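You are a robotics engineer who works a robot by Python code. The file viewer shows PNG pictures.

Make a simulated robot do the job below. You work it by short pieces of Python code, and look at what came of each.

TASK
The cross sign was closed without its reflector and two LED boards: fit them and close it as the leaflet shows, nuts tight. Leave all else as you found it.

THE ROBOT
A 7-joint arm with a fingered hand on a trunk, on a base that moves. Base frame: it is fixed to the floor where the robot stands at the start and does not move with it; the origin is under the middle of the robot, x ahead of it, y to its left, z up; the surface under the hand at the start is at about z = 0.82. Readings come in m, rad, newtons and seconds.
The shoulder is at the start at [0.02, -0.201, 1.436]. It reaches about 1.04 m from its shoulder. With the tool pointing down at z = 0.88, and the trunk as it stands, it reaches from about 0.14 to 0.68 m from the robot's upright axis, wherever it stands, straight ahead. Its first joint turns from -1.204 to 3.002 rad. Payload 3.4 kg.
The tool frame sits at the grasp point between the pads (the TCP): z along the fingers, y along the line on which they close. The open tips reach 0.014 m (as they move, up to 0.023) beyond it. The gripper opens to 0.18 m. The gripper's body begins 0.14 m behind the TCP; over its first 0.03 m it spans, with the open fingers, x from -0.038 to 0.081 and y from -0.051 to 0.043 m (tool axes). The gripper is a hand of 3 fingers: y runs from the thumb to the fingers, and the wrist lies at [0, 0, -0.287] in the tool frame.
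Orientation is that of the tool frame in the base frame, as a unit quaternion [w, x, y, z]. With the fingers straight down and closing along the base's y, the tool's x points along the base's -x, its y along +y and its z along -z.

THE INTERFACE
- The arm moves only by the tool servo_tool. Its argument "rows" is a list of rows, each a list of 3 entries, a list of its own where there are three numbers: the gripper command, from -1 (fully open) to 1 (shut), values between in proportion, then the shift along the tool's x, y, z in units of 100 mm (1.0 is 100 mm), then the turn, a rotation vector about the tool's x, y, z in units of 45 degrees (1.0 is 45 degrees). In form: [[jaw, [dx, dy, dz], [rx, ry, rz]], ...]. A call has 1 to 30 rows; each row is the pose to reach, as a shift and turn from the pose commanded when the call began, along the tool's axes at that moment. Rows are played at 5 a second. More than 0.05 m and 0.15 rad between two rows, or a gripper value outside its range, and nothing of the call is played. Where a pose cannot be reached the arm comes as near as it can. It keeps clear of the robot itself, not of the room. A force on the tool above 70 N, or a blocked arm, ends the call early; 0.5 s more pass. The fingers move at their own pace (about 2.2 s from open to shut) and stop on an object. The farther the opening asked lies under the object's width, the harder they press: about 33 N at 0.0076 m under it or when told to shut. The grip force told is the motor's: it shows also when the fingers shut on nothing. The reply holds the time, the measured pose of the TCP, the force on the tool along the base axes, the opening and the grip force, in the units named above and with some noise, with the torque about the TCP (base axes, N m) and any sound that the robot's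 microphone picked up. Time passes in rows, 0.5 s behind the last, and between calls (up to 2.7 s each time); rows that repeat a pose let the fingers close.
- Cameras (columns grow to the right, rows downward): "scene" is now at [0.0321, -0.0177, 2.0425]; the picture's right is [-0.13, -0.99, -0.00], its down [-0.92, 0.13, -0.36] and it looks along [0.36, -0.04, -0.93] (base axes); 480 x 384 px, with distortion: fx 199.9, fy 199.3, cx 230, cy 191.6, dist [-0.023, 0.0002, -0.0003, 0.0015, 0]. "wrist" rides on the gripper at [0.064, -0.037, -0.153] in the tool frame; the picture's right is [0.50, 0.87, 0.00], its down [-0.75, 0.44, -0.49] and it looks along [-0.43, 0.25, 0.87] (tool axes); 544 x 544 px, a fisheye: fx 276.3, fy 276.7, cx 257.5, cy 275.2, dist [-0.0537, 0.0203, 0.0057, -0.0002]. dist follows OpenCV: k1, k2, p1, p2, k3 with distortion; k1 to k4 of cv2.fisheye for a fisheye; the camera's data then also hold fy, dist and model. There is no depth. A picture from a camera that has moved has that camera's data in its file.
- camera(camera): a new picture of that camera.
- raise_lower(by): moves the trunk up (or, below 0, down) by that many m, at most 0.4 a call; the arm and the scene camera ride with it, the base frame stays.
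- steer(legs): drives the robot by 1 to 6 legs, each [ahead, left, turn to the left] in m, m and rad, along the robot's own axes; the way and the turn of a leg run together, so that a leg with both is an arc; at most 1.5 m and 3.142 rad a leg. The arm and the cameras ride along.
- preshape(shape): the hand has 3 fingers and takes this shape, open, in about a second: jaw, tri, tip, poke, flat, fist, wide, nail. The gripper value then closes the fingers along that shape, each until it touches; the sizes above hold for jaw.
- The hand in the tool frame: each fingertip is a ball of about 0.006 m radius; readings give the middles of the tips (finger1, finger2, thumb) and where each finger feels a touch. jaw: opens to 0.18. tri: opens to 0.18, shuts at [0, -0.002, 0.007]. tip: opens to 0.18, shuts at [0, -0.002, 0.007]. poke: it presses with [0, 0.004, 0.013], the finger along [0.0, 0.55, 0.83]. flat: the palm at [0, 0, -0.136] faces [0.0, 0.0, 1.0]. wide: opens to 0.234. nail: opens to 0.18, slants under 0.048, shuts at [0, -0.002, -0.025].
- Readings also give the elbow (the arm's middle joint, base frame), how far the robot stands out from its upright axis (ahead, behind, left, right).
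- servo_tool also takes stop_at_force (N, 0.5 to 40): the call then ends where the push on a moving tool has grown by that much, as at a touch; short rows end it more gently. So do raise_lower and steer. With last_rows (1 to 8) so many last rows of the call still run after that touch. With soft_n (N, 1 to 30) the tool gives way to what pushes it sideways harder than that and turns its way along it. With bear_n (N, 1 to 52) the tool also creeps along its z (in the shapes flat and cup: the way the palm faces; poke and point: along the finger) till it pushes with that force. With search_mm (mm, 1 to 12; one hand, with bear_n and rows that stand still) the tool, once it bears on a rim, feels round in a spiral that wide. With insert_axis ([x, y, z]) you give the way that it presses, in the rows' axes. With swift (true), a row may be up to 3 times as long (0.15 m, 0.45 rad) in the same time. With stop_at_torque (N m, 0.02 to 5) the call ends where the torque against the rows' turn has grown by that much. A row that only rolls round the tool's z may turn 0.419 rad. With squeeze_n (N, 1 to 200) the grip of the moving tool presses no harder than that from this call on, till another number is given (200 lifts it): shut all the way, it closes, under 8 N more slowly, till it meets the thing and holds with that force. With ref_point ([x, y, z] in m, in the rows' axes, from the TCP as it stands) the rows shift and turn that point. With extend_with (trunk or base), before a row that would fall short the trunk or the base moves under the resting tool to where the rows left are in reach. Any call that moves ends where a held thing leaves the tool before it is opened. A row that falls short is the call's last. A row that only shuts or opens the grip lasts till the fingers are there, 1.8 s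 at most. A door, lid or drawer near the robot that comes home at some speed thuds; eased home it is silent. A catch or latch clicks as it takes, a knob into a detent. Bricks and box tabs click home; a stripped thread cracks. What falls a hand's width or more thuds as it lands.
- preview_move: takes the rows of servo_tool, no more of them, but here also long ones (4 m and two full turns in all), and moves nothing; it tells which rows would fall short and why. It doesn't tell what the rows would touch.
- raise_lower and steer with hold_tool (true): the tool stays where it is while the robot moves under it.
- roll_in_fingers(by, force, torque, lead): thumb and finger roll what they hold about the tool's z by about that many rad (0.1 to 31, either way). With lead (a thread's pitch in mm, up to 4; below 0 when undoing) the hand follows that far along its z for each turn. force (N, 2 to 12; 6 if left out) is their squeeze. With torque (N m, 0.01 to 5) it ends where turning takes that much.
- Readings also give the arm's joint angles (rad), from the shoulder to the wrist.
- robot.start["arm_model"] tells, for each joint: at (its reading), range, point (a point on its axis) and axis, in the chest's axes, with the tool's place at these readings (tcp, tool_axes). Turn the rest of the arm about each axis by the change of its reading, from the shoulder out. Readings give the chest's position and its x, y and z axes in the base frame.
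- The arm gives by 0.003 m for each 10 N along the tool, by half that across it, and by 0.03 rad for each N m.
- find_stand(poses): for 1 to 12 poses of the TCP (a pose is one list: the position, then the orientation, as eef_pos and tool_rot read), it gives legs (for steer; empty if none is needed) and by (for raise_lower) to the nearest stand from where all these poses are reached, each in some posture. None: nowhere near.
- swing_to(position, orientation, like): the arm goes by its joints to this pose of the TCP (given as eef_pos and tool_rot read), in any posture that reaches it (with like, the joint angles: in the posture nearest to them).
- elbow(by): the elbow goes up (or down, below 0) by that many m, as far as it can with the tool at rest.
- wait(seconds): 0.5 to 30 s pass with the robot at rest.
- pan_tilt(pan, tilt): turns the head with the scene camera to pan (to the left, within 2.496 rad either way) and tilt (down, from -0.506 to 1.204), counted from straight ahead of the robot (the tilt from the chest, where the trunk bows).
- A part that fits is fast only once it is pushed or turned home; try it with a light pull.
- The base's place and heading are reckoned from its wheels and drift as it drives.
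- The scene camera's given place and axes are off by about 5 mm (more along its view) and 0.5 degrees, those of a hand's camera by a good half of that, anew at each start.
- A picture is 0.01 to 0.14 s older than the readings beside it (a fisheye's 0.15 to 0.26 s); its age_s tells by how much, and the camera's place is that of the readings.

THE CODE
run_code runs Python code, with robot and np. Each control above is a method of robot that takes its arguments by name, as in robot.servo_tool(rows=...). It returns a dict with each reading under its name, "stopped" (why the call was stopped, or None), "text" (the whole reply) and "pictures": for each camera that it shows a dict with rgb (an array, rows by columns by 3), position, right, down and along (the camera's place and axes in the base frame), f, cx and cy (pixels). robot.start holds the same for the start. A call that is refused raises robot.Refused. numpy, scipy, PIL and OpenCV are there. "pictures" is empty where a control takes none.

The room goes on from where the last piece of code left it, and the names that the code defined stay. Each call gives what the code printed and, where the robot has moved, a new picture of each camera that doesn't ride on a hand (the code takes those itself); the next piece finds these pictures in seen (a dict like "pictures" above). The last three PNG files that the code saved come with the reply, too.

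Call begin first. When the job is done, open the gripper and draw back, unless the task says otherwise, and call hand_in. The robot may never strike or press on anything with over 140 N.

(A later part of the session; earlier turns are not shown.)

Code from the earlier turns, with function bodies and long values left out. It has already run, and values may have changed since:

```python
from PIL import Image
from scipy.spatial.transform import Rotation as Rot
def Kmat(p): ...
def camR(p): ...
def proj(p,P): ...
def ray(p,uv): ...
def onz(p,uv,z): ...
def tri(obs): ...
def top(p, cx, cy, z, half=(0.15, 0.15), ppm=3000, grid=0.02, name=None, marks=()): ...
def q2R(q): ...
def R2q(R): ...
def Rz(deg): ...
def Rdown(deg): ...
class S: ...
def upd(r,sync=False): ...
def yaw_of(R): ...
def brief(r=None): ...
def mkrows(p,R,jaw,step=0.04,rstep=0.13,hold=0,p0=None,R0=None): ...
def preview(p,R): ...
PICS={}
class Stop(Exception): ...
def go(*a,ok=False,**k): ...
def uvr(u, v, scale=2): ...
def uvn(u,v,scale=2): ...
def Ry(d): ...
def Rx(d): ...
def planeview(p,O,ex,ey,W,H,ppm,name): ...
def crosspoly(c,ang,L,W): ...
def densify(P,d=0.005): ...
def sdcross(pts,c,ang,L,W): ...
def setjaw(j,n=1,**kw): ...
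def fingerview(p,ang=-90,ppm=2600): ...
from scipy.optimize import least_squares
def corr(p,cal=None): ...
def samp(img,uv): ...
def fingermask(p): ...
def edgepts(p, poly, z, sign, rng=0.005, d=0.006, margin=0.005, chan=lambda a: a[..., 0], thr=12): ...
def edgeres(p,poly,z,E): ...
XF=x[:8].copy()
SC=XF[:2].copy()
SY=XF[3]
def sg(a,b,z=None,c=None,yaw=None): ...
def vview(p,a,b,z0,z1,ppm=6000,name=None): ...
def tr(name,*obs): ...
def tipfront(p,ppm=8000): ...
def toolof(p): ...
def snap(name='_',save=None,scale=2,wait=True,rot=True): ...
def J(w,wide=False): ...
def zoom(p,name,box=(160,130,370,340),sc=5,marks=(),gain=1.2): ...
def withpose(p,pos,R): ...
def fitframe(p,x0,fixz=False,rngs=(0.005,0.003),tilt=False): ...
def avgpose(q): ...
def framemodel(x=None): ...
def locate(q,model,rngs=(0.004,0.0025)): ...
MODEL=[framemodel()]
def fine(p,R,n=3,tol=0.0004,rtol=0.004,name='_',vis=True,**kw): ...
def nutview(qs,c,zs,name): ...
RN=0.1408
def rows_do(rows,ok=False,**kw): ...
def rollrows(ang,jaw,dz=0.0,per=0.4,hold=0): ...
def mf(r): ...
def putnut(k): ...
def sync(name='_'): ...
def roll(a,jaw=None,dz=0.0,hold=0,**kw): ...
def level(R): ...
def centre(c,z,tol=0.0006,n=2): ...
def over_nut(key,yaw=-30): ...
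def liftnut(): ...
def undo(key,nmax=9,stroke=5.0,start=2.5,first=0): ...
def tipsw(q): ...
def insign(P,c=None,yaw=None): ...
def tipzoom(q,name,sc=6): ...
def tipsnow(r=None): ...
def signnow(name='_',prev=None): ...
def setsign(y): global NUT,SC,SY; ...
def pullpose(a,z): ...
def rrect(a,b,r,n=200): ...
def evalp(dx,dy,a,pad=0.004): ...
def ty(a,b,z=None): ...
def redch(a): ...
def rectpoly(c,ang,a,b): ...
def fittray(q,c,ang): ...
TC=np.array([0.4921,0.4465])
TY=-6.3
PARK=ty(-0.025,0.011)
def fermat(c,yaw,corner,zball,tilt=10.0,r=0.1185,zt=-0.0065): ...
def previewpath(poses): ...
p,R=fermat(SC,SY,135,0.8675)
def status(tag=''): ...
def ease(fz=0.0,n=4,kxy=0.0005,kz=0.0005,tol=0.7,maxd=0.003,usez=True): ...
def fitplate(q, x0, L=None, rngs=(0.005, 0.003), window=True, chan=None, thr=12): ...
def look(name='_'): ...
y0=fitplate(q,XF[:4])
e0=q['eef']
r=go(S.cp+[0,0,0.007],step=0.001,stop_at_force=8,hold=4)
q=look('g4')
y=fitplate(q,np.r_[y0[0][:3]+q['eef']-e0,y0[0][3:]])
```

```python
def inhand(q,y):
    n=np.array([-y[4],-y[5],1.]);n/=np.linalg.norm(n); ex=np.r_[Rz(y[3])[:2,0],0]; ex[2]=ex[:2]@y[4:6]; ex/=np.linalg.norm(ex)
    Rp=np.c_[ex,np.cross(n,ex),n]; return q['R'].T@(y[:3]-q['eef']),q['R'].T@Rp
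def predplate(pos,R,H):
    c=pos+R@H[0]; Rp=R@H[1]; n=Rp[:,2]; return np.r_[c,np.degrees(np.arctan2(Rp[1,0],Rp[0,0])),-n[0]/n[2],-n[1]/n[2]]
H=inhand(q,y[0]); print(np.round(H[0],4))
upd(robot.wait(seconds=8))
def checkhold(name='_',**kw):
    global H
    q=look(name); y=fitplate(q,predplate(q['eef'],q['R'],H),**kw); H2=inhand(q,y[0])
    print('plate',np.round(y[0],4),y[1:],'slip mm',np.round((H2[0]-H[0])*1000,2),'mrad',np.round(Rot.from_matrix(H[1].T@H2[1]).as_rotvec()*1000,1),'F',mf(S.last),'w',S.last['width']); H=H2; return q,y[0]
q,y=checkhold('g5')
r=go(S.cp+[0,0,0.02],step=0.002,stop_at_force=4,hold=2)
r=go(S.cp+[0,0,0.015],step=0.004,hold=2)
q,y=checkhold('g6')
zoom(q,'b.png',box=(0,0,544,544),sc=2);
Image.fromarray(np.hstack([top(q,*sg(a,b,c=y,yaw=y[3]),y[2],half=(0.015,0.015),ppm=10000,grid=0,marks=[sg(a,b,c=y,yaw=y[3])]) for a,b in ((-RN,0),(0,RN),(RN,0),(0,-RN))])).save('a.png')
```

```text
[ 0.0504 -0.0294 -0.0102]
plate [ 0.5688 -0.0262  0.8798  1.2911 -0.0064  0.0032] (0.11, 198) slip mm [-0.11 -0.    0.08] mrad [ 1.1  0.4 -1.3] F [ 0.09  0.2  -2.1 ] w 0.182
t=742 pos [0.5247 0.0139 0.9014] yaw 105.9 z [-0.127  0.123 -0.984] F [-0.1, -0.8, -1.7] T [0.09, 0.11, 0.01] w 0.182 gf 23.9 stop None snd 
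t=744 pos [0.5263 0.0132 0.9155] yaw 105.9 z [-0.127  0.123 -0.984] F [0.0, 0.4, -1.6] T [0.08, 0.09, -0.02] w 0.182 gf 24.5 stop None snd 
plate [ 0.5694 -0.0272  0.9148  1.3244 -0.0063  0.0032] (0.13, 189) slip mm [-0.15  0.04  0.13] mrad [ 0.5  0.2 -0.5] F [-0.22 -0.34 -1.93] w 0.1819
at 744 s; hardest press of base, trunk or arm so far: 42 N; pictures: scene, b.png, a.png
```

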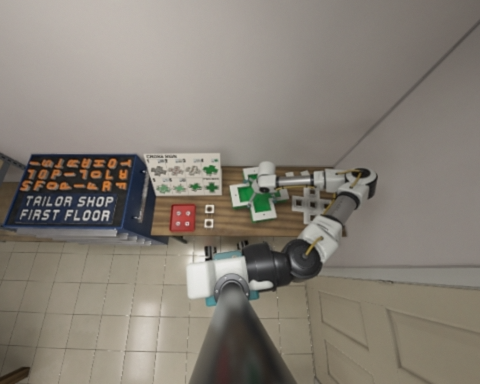

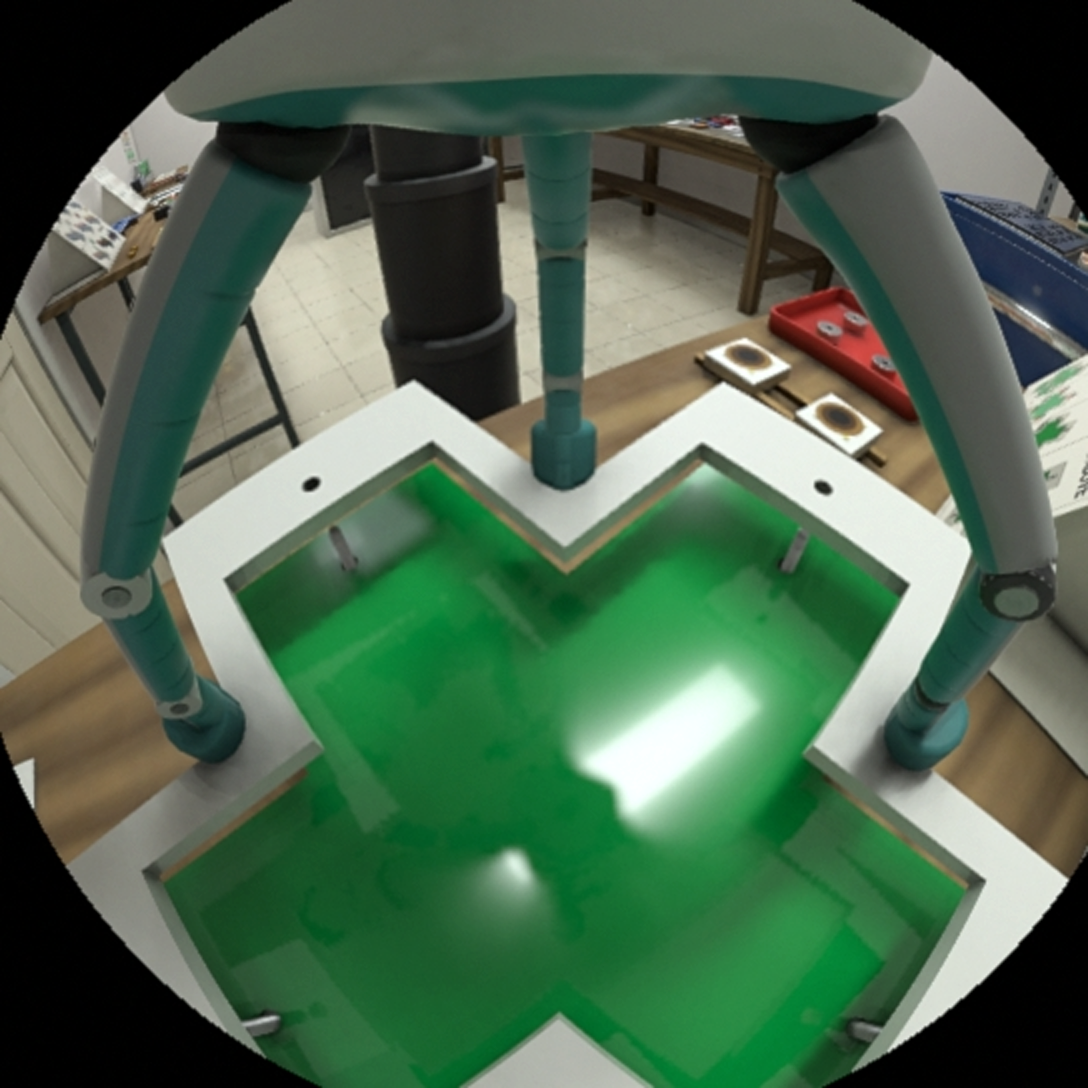

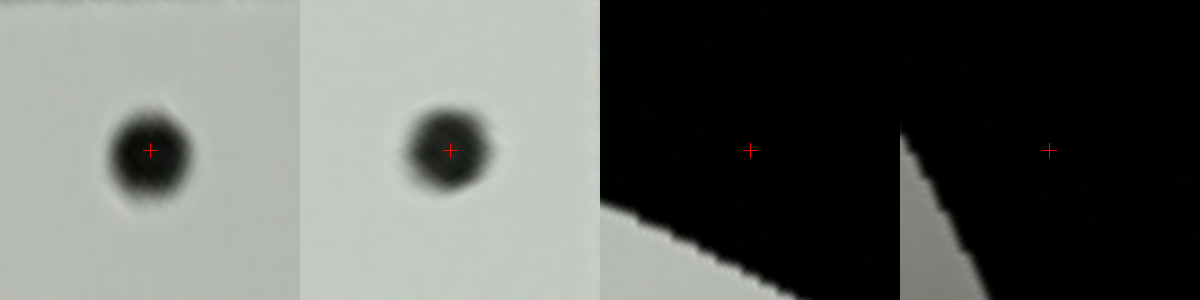

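```python
def holdpose(c,z,yaw):
    R=Rz(yaw)@H[1].T; return np.r_[c[:2],z]-R@H[0],R
def carry(c,z,yaw,step=0.012,**kw):
    p,R=holdpose(c,z,yaw); w0=S.last['width']; r=go(p,R,step=step,rstep=0.04,**kw)
    if abs(r['width']-w0)>0.004: raise Stop('width changed '+r['text'])
    return r
S.cp,S.cR=q['eef'].copy(),q['R'].copy()
carry((0.515,0.05),0.918,-2)
carry((0.465,0.15),0.918,TY); print(S.last['joint angles'],S.last['elbow'])
q,y=checkhold('g7')
carry((0.455,0.30),0.90,TY)
carry(PARK-[0.008,0],0.88,TY,hold=2); print(S.last['joint angles'],S.last['elbow'])
q,y=checkhold('g8')
zoom(q,'b.png',box=(0,0,544,544),sc=2);
top(q,0.48,0.46,0.845,half=(0.2,0.2),ppm=2500,grid=0.02,name='c.png',marks=list(rectpoly(TC,TY,0.084,0.073)));
```

```text
t=747 pos [0.4732 0.0936 0.9175] yaw 102.9 z [-0.11   0.13  -0.985] F [-0.4, -0.2, -2.4] T [0.05, 0.06, -0.01] w 0.1819 gf 23.7 stop None snd 
t=749 pos [0.4271 0.1958 0.9187] yaw 98.6 z [-0.096  0.137 -0.986] F [0.2, 1.0, -1.8] T [0.1, 0.04, -0.01] w 0.1819 gf 23.8 stop None snd 
[1.22, 0.632, -1.993, 2.368, 0.963, -1.213, -1.442] [0.4639, -0.1935, 1.298]
plate [ 4.6370e-01  1.4970e-01  9.1850e-01 -6.0702e+00  4.6000e-03  5.7000e-03] (0.15, 185) slip mm [ 0.19 -0.11  0.03] mrad [1.1 2.3 1.6] F [ 0.34  0.04 -1.61] w 0.1819
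t=753 pos [0.4172 0.3475 0.8997] yaw 98.6 z [-0.096  0.137 -0.986] F [0.1, -0.4, -1.6] T [0.09, 0.07, -0.03] w 0.182 gf 23.9 stop None snd 
t=758 pos [0.4218 0.5059 0.8809] yaw 98.6 z [-0.096  0.137 -0.986] F [-0.1, 0.3, -2.2] T [0.07, 0.08, 0.02] w 0.182 gf 24.4 stop None snd 
[1.086, -0.183, -1.885, 1.646, 1.112, -1.25, -1.36] [0.4885, 0.1065, 1.2376]
plate [ 4.5920e-01  4.6010e-01  8.8040e-01 -6.2207e+00  6.3000e-03  5.9000e-03] (0.13, 195) slip mm [-0.01 -0.09  0.22] mrad [ 1.7 -0.7 -1.6] F [ 0.14 -0.21 -1.95] w 0.182
at 758 s; hardest press of base, trunk or arm so far: 42 N; pictures: scene, b.png, c.png
```

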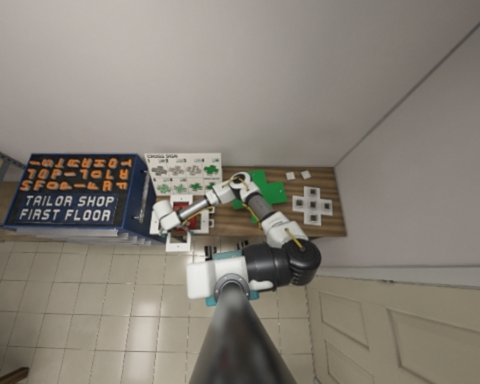

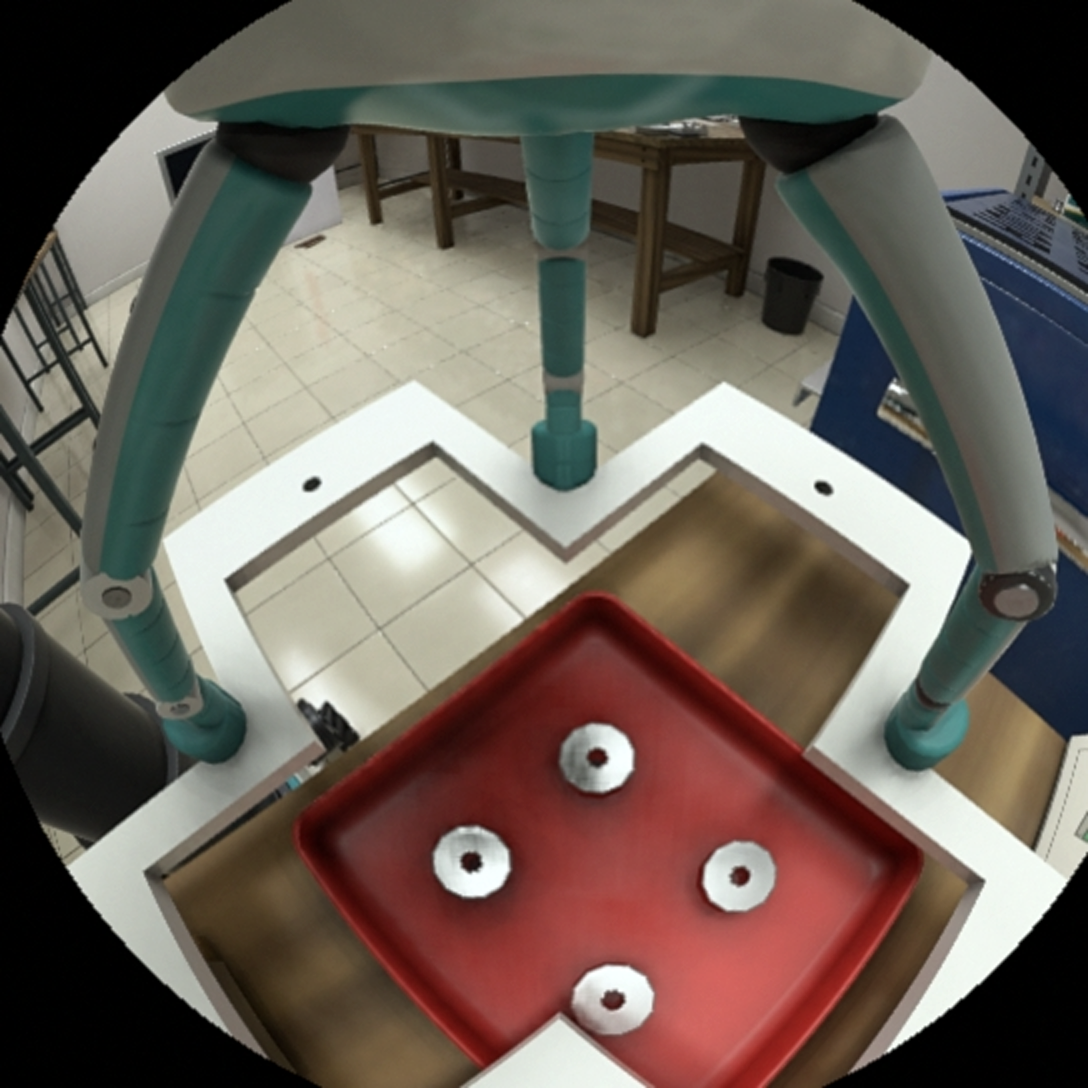

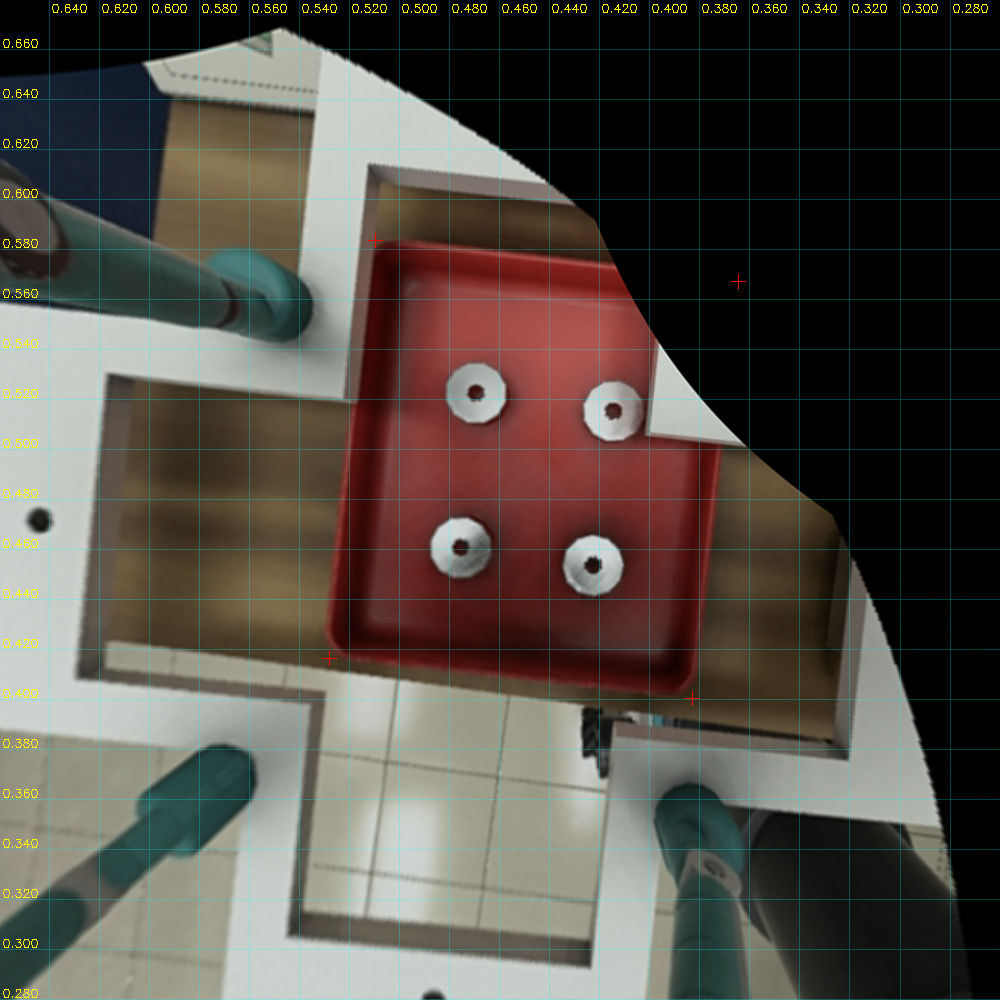

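```python
S.cp,S.cR=q['eef'].copy(),q['R'].copy()
PARK=ty(-0.023,0.011)
carry(PARK,0.864,TY,step=0.004,hold=2,stop_at_force=3)
q,y=checkhold('g9'); print(np.round(insign(y[:3],TC,TY),4))
S.cp,S.cR=q['eef'].copy(),q['R'].copy()
carry(PARK,0.860,TY,step=0.002,hold=1)
r=go(S.cp+[0,0,-0.014],step=0.001,stop_at_force=3,ok=True)
q,y=checkhold('g10'); print(np.round(insign(y[:3],TC,TY),4),S.last['ft_torque'])
zoom(q,'b.png',box=(0,0,544,544),sc=2);
```

```text
t=760 pos [0.432  0.5051 0.8628] yaw 98.5 z [-0.105  0.126 -0.986] F [-0.7, 0.4, -2.1] T [0.09, 0.11, 0.0] w 0.182 gf 24.2 stop None snd 
plate [ 4.6960e-01  4.6010e-01  8.6290e-01 -6.2153e+00 -3.2000e-03 -5.2000e-03] (0.14, 199) slip mm [-0.03  0.02  0.04] mrad [-0.  0. -0.] F [-0.17 -0.36 -1.64] w 0.182
[[-0.0239  0.0111  0.8629]]
t=762 pos [0.4341 0.5058 0.8602] yaw 98.6 z [-0.099  0.127 -0.987] F [0.1, -0.1, -2.6] T [0.05, 0.07, -0.04] w 0.1824 gf 23.9 stop None snd 
t=765 pos [0.4337 0.5049 0.8535] yaw 98.6 z [-0.098  0.128 -0.987] F [-0.6, -0.6, -0.5] T [0.16, 0.02, -0.01] w 0.1821 gf 23.8 stop stopped in row 11: the force on the tool changed by as much as was asked; the commanded pose now lies on the row's line, as far along as the tool got snd 
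plate [ 4.7100e-01  4.5970e-01  8.5360e-01 -6.1499e+00  2.9000e-03 -1.4000e-03] (0.14, 201) slip mm [-0.02 -0.1  -0.02] mrad [ 1.3  1.3 -0. ] F [-0.53  0.33 -0.13] w 0.1821
[[-0.0224  0.0108  0.8536]] [0.13, 0.04, 0.01]
at 766 s; hardest press of base, trunk or arm so far: 42 N; pictures: scene, b.png
```

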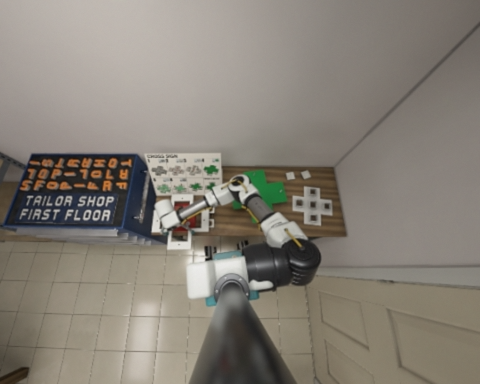

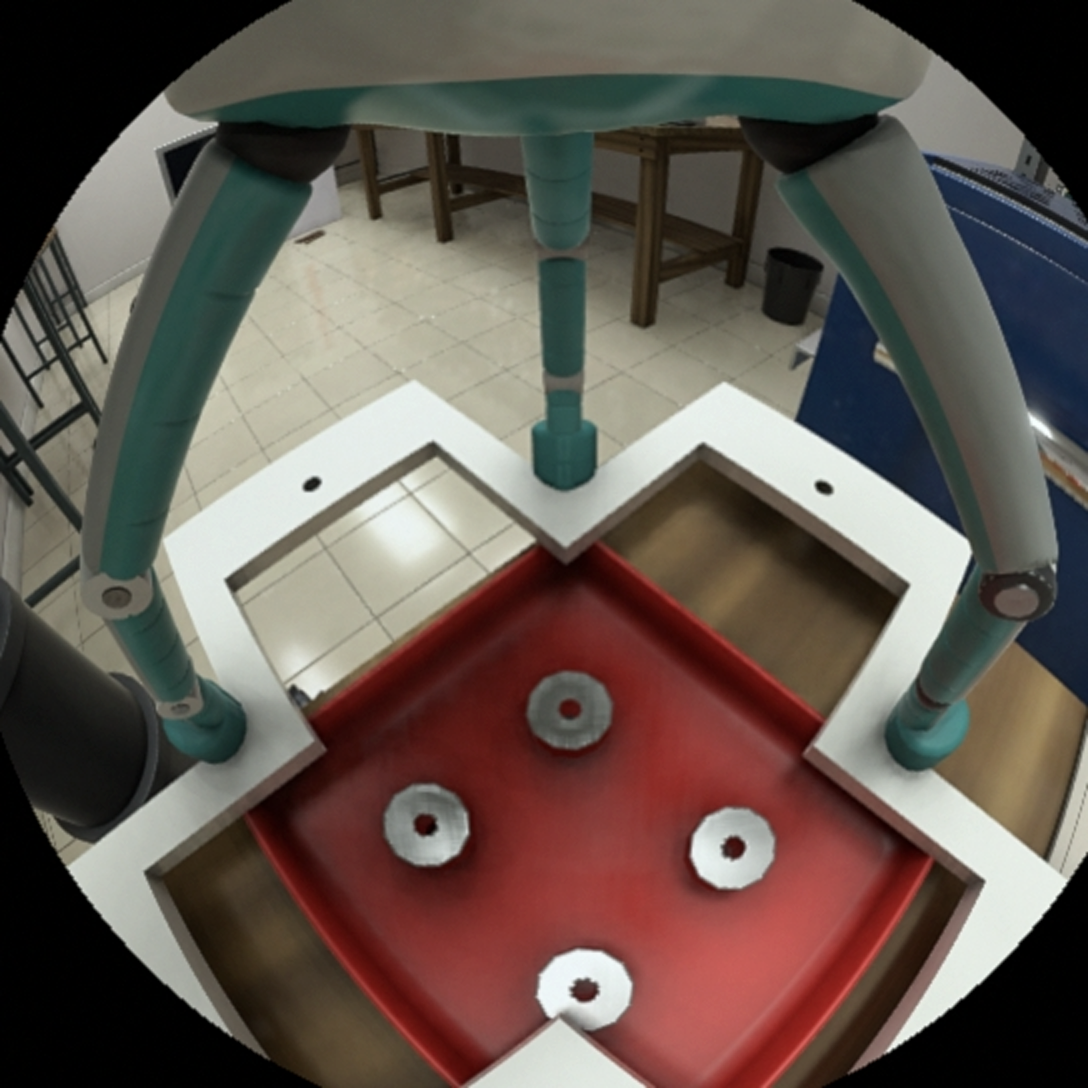

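```python
def release(yaw):
    setjaw(1,4,squeeze_n=10); setjaw(1,3,squeeze_n=4)
    setjaw(-1,4); status('open')
    d=Rz(yaw+135)[:,0]
    go(S.cp+d*0.001,hold=1,quiet=True)
    r=go(S.cp+[0,0,0.02],step=0.002,stop_at_force=3,hold=1)
    go(S.cp+[0,0,0.04],step=0.02,hold=1)
S.cp,S.cR=q['eef'].copy(),q['R'].copy()
release(TY)
q=look('g11'); yf=fitplate(q,y); print(np.round(yf[0],4),yf[1:]); FRP=yf[0].copy()
zoom(q,'b.png',box=(0,0,544,544),sc=2);
```

```text
open w 0.234 gf 0.1 F [-0.03 -0.15 -0.05] T [0.02, 0.0, 0.02] 
    tips [[0.1074, 0.0617, -0.0096], [-0.1077, 0.0613, -0.0106], [0.0004, -0.125, -0.0094]] 
    touch None
t=774 pos [0.4348 0.5071 0.8722] yaw 98.5 z [-0.097  0.135 -0.986] F [-0.1, -0.1, 1.2] T [0.0, 0.03, -0.01] w 0.234 gf 0.0 stop None snd 
t=775 pos [0.4324 0.5069 0.9115] yaw 98.6 z [-0.094  0.136 -0.986] F [0.4, 0.0, 0.1] T [-0.02, 0.02, 0.02] w 0.234 gf 0.1 stop None snd 
[ 4.7120e-01  4.6140e-01  8.5260e-01 -6.3689e+00  2.4000e-03  6.0000e-04] (0.11, 262)
at 776 s; hardest press of base, trunk or arm so far: 42 N; pictures: scene, b.png
```

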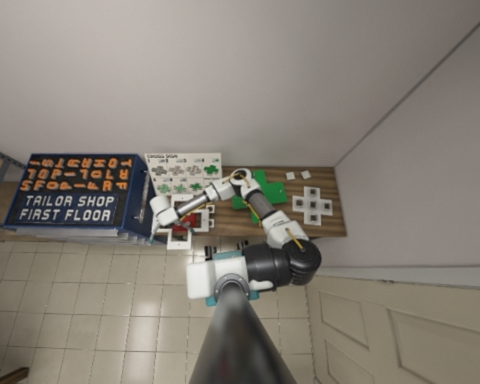

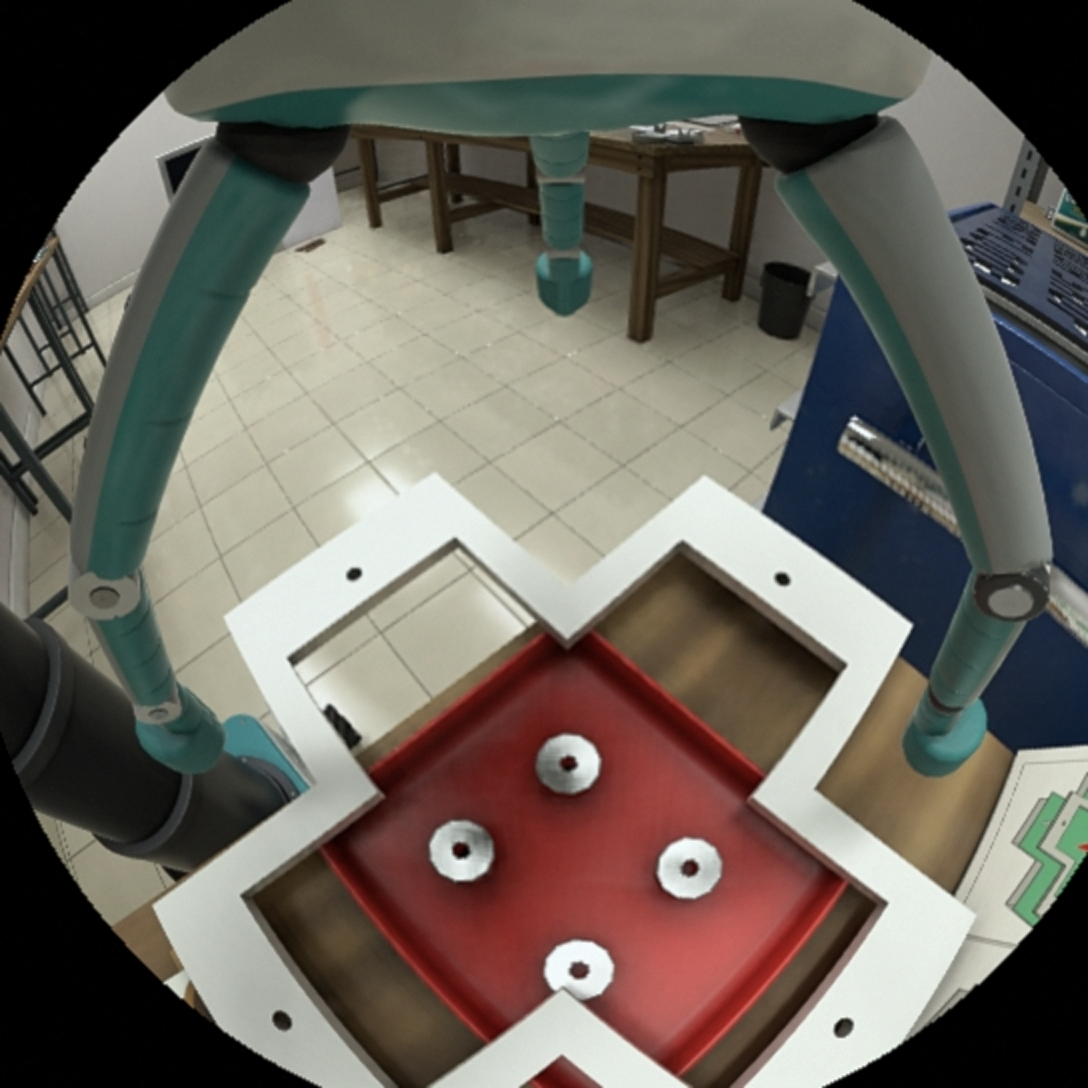

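```python
def green(a): return np.clip(a[...,1]-a[...,0],-20,45)*2
p,R=fermat((0.47,0.3),TY,135,0.94); go(p,R,step=0.03)
p,R=fermat((0.53,0.08),0,135,0.95); go(p,R,step=0.03)
p,R=fermat(SC,SY,135,0.95); go(p,R,step=0.03,hold=2)
q=look('h1'); x0=np.r_[SC,0.865,SY]
y=fitplate(q,x0,window=False,chan=green,thr=8); print(np.round(y[0],4),y[1:])
zoom(q,'a.png',box=(0,0,544,544),sc=2,marks=[np.r_[v,y[0][2]] for v in crosspoly(y[0],y[0][3],XF[4],XF[5])]);
p,R=fermat(SC,SY,135,0.895); go(p,R,step=0.02,hold=2)
q=look('h2'); y=fitplate(q,x0,window=False,chan=green,thr=8); print(np.round(y[0],4),y[1:])
zoom(q,'b.png',box=(0,0,544,544),sc=2,marks=[np.r_[v,y[0][2]] for v in crosspoly(y[0],y[0][3],XF[4],XF[5])]);
```

```text
t=777 pos [0.4329 0.3457 0.9432] yaw 97.9 z [-0.113  0.143 -0.983] F [-0.4, -0.1, 0.2] T [0.02, 0.01, 0.0] w 0.234 gf 0.1 stop None snd 
t=780 pos [0.4881 0.1226 0.9514] yaw 104.2 z [-0.122  0.132 -0.984] F [0.2, 0.5, -0.6] T [0.0, 0.02, 0.03] w 0.234 gf 0.0 stop None snd 
t=782 pos [0.5219 0.0166 0.9518] yaw 105.7 z [-0.128  0.128 -0.983] F [0.8, -1.2, 0.7] T [0.04, 0.02, -0.01] w 0.234 gf 0.0 stop None snd 
[ 5.6750e-01 -2.5700e-02  8.6440e-01  1.4439e+00 -1.0000e-03  4.3000e-03] (0.14, 162)
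t=784 pos [0.5227 0.0163 0.8948] yaw 105.8 z [-0.129  0.13  -0.983] F [-0.9, -0.7, -0.6] T [0.0, -0.02, 0.0] w 0.234 gf 0.1 stop None snd 
[ 5.6760e-01 -2.6400e-02  8.6450e-01  1.4117e+00 -5.0000e-04  1.8000e-03] (0.09, 137)
at 784 s; hardest press of base, trunk or arm so far: 42 N; pictures: scene, a.png, b.png
```

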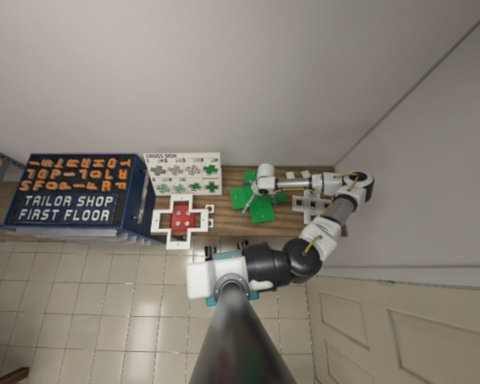

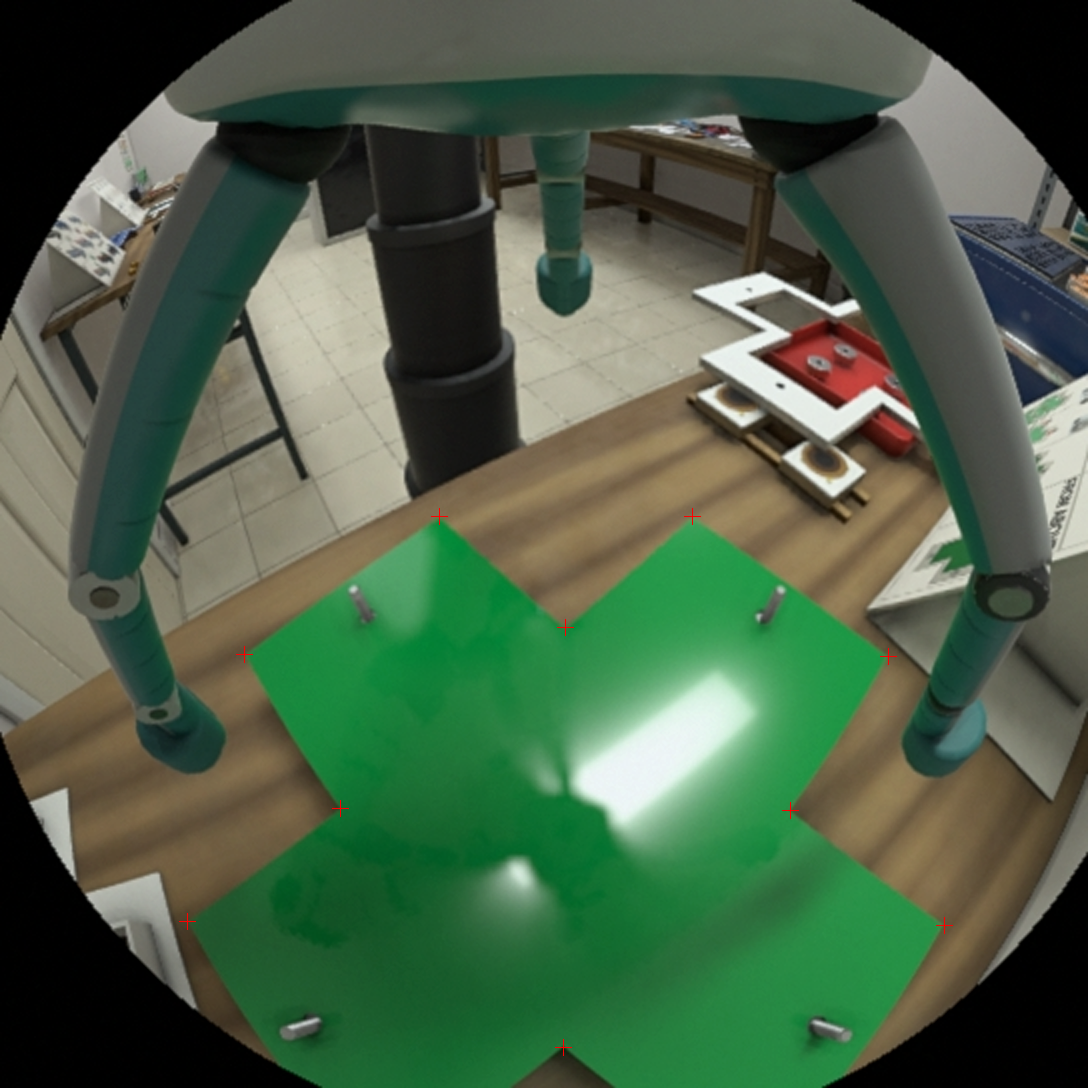

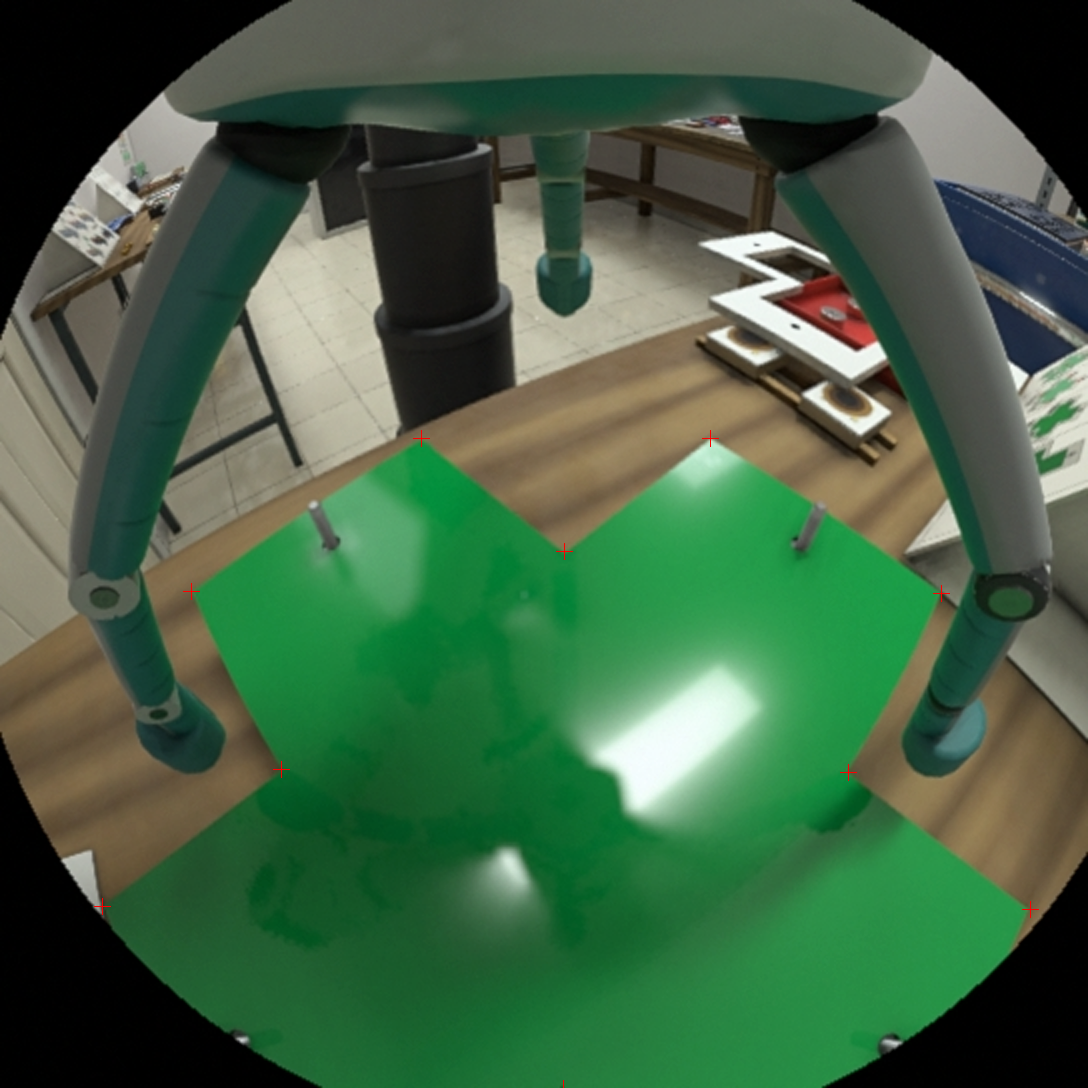

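```python
def facemodel(y): return [dict(poly=crosspoly(y[:2],y[3],XF[4],XF[5]),z=y[2],sign=1,kw=dict(chan=green,thr=8))]
FK=dict(window=False,chan=green,thr=8)
def gripplate(y,depth,sqs=(6,12,18,24),**kw):
    d=Rz(y[3]+135)[:2,0]*0.0008
    p,R=fermat(y[:2]+d,y[3],135,y[2]+0.013); go(p,R,hold=1,step=0.008)
    q=fine(p,R,n=2); print(np.round(insign(tipsw(q),y,y[3]),4))
    p,R=fermat(y[:2]+d,y[3],135,y[2]-depth)
    r=go(p,R,step=0.002,stop_at_force=2.5,ok=True,hold=2)
    q=sync('gp'); print(np.round((q['eef']-p)*1000,1),np.round(insign(tipsw(q),y,y[3]),4),mf(S.last),S.last.get('touch'))
    assert q['eef'][2]-p[2]<0.0025
    for sq in sqs:
        setjaw(1,6,squeeze_n=sq); status(sq)
        if sq>6: ease(fz=0.5,n=3,tol=0.9)
        assert S.last['width']>0.14
    q=look('gp2'); yy=fitplate(q,y,**kw); print(np.round(yy[0],4),yy[1:]); return q,yy[0]
yface=np.array([0.5676,-0.026,0.8645,1.42]); MODEL[0]=facemodel(yface)
q,y=gripplate(yface,0.0065,**FK); H=inhand(q,y); print(H[0])
tipzoom(q,'a.png')
```

```text
t=785 pos [0.5207 0.0138 0.8791] yaw 105.8 z [-0.128  0.128 -0.983] F [-0.2, -0.3, -0.4] T [-0.01, -0.02, 0.02] w 0.234 gf 0.0 stop None snd 
fine 2 err mm [ 0.25 -0.21  0.23] mrad [ 1.3  3.5 -2.3] (array([-0.7,  0.8, -0.7, -0.8,  0. , -0.7]), 0.13, 140)
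[[-0.0753 -0.0784  0.8804]
 [-0.1276  0.1282  0.9127]
 [ 0.0784  0.0746  0.8799]]
t=791 pos [0.5261 0.0151 0.8638] yaw 106.1 z [-0.133  0.119 -0.984] F [-1.0, -0.2, 0.0] T [-0.08, 0.01, -0.11] w 0.234 gf 0.0 stop None snd 
[ 1.  -0.3  0.6] [[-0.0734 -0.0786  0.8615]
 [-0.1256  0.1281  0.895 ]
 [ 0.0798  0.0735  0.8599]] [-0.92  0.25  0.39] [[0.1081, 0.0573, -0.0129], None, None]
6 w 0.2178 gf 0.1 F [-0.17  0.25  0.56] T [0.0, 0.0, -0.01] 
    tips [[0.1054, 0.0612, -0.0087], [-0.0857, 0.0491, 0.0064], [0.0009, -0.1211, -0.0077]] 
    touch [[0.1057, 0.0549, -0.0136], None, [0.0051, -0.1169, -0.0138]]
12 w 0.2045 gf 0.0 F [-0.74  0.83  0.25] T [-0.03, 0.0, -0.02] 
    tips [[0.1054, 0.0612, -0.0087], [-0.0628, 0.0373, 0.0075], [0.0009, -0.1211, -0.0077]] 
    touch [[0.1054, 0.0553, -0.0128], None, [0.0059, -0.1175, -0.0141]]
ease 0 [-0.62  0.5   0.27] [0.0, 0.0, 0.0]
18 w 0.1826 gf 18.2 F [-0.14  0.38  1.1 ] T [-0.03, -0.15, -0.08] 
    tips [[0.1019, 0.0591, -0.0065], [-0.034, 0.0207, 0.0061], [-0.0008, -0.1175, -0.0057]] 
    touch [[0.0985, 0.0572, -0.0101], [-0.0311, 0.0187, 0.0068], [-0.0004, -0.1122, -0.0117]]
ease 1 [ 0.21 -0.74  0.91] [0.05, -0.12, 0.05]
24 w 0.1827 gf 24.7 F [ 0.43 -0.46  1.27] T [0.1, -0.15, 0.02] 
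    tips [[0.1008, 0.06, -0.0074], [-0.0341, 0.0206, 0.0074], [-0.0003, -0.1155, -0.0053]] 
    touch [[0.0987, 0.058, -0.0099], [-0.0317, 0.0191, 0.0074], [0.0004, -0.1127, -0.0113]]
ease 0 [ 0.81 -0.23  1.2 ] [0.08, -0.14, 0.04]
[ 5.7070e-01 -2.6300e-02  8.6480e-01  1.5892e+00  0.0000e+00  5.0000e-04] (0.08, 95)
[ 0.0513279  -0.0286225  -0.01177311]
at 805 s; hardest press of base, trunk or arm so far: 42 N; pictures: scene, a.png
```

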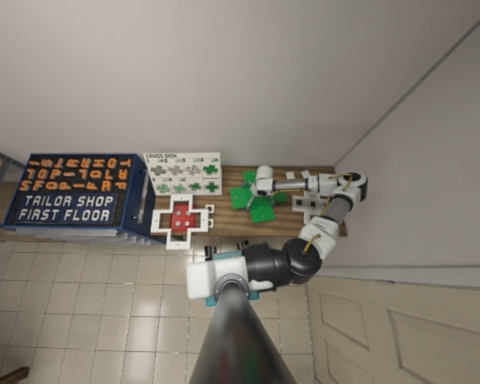

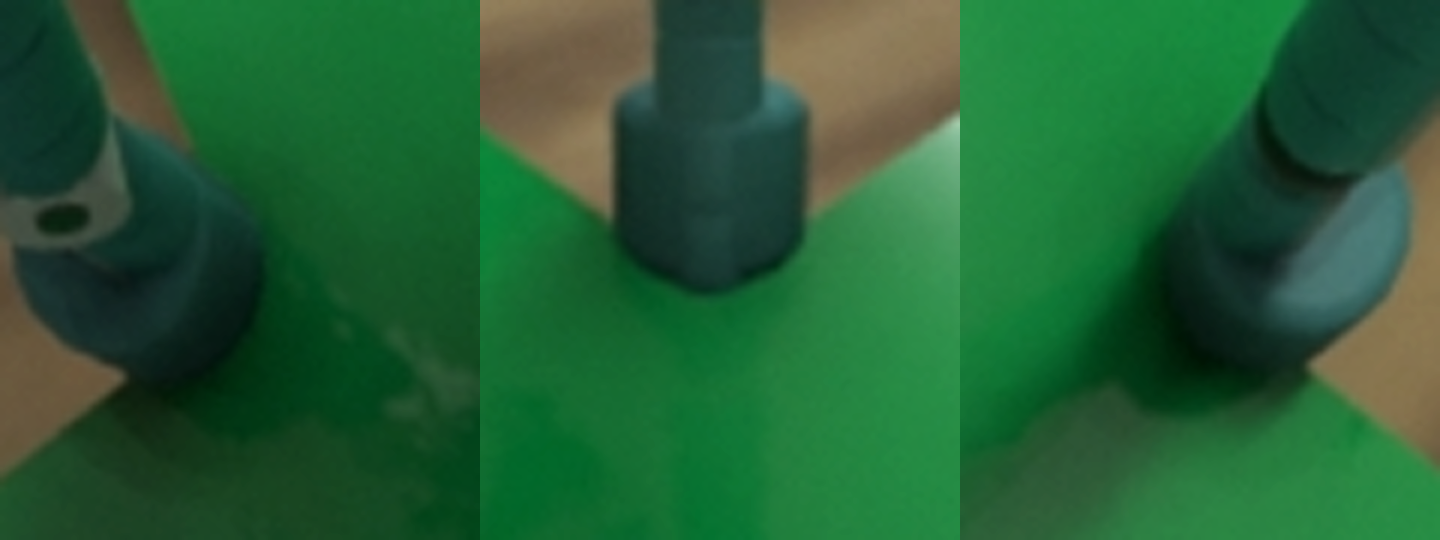

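```python
r=go(S.cp+[0,0,0.008],step=0.001,stop_at_force=9,hold=4); status()
q,y=checkhold('h3',**FK)
upd(robot.wait(seconds=8))
H0=H; q,y=checkhold('h4',**FK)
assert np.linalg.norm(H[0]-H0[0])<0.0006 and y[2]>0.869
r=go(S.cp+[0,0,0.024],step=0.002,stop_at_force=4,hold=2)
r=go(S.cp+[0,0,0.018],step=0.004,hold=2)
q,y=checkhold('h5',**FK)
zoom(q,'b.png',box=(0,0,544,544),sc=2);
```

```text
t=809 pos [0.5253 0.0147 0.8707] yaw 105.6 z [-0.136  0.124 -0.983] F [1.0, -0.7, -2.6] T [0.1, 0.07, -0.13] w 0.1812 gf 24.2 stop None snd 
 w 0.1812 gf 24.2 F [ 1.23  0.19 -2.66] T [0.1, 0.07, -0.13] 
    tips [[0.1014, 0.0597, -0.0059], [-0.0333, 0.0214, 0.0083], [-0.0003, -0.1155, -0.0053]] 
    touch [[0.0977, 0.0583, -0.0105], [-0.0308, 0.0193, 0.0079], [-0.0003, -0.112, -0.0101]]
plate [ 0.5672 -0.0274  0.8705  1.4362 -0.0097 -0.0053] (0.08, 97) slip mm [ 0.2  -0.01  0.81] mrad [-6.   1.9  0.4] F [ 1.78  0.11 -2.37] w 0.1812
plate [ 0.5671 -0.0274  0.8705  1.3852 -0.0107 -0.0056] (0.07, 97) slip mm [ 0.02  0.16 -0.01] mrad [-0.4  1.1 -1. ] F [ 2.02 -0.07 -2.47] w 0.1813
t=821 pos [0.5253 0.014  0.8944] yaw 105.7 z [-0.138  0.121 -0.983] F [1.6, -0.3, -2.3] T [0.02, 0.11, -0.07] w 0.1813 gf 24.4 stop None snd 
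t=823 pos [0.5249 0.0133 0.9122] yaw 105.9 z [-0.134  0.117 -0.984] F [-0.2, -1.4, -3.1] T [0.1, 0.11, 0.01] w 0.1813 gf 23.9 stop None snd 
plate [ 0.5681 -0.0279  0.9107  1.666  -0.0335 -0.0085] (0.16, 98) slip mm [ 0.   -0.38  2.12] mrad [ 4.1 26.3  1.2] F [ 0.17 -0.25 -2.6 ] w 0.1816
at 824 s; hardest press of base, trunk or arm so far: 42 N; pictures: scene, b.png
```

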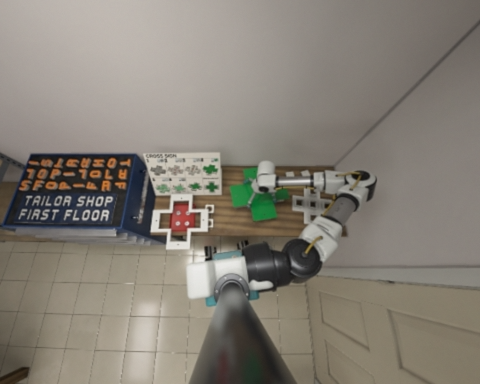

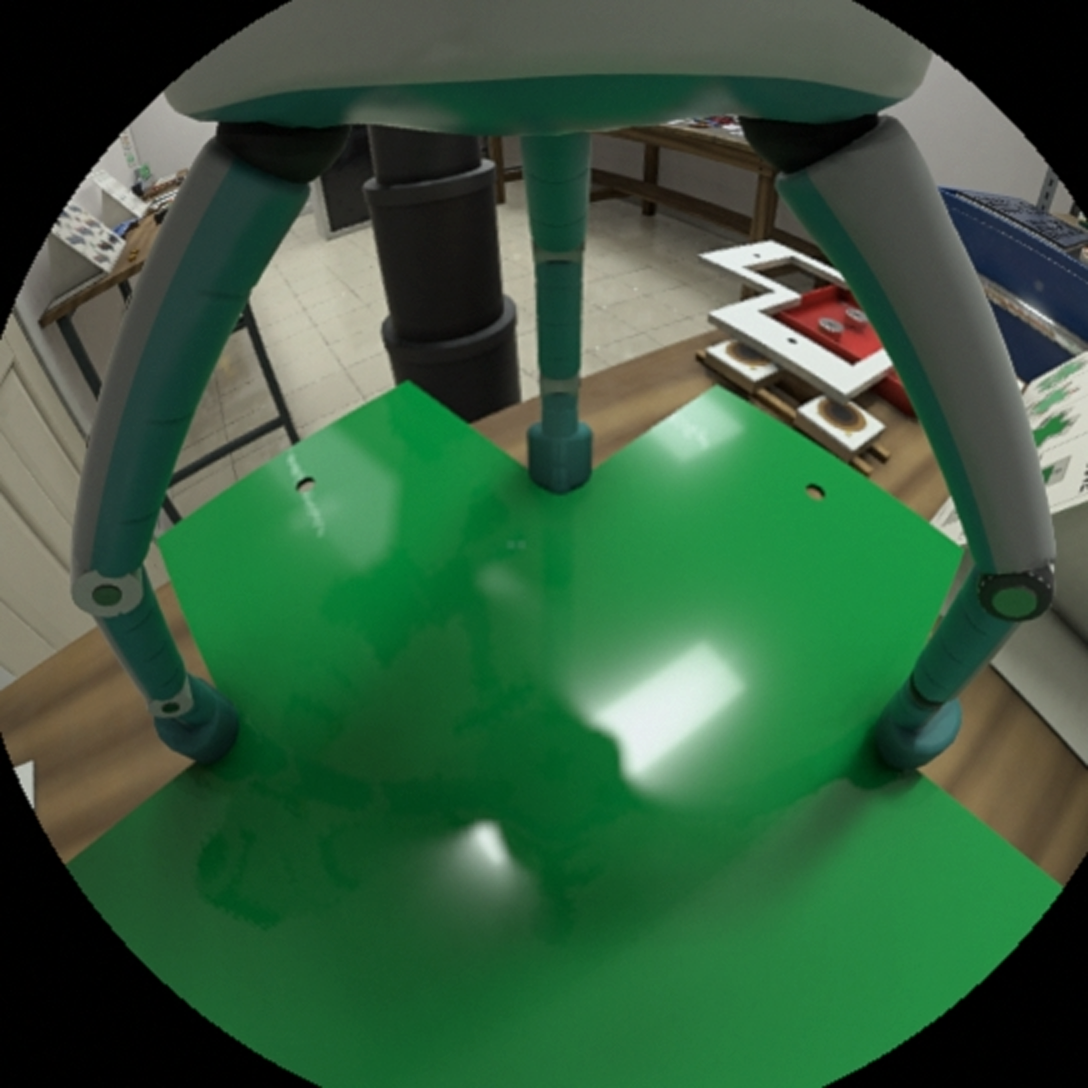

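```python
status()
def depths(q,y):
    T=tipsw(q); return np.round((y[2]+(T[:,:2]-y[:2])@y[4:6]-T[:,2])*1000,1)
print('tip centres under the top, mm',depths(q,y))
upd(robot.wait(seconds=5)); q,y=checkhold('h6',**FK); print(depths(q,y)); status()
tipzoom(q,'a.png')
```

```text
w 0.1816 gf 24.2 F [ 0.17 -0.25 -2.6 ] T [0.07, 0.12, 0.01] 
    tips [[0.1004, 0.0596, -0.0082], [-0.0333, 0.0214, 0.0083], [-0.0007, -0.1152, -0.0053]] 
    touch [[0.0979, 0.0586, -0.0095], [-0.031, 0.0195, 0.0079], [-0.0007, -0.1121, -0.0062]]
tip centres under the top, mm [2.5 1.2 1. ]
plate [ 0.5676 -0.0279  0.9108  1.6428 -0.0337 -0.0088] (0.15, 99) slip mm [-0.14  0.44 -0.05] mrad [-0.3  0.2 -0.4] F [ 0.14  0.33 -2.44] w 0.1817
[2.5 1.8 1. ]
 w 0.1817 gf 23.7 F [ 0.14  0.33 -2.44] T [0.05, 0.09, 0.05] 
    tips [[0.1011, 0.061, -0.0084], [-0.0338, 0.0209, 0.0088], [-0.0007, -0.1152, -0.0053]] 
    touch [[0.0965, 0.0593, -0.0095], [-0.033, 0.0203, 0.0077], [-0.0014, -0.1105, -0.0059]]
at 829 s; hardest press of base, trunk or arm so far: 42 N; pictures: scene, a.png
```

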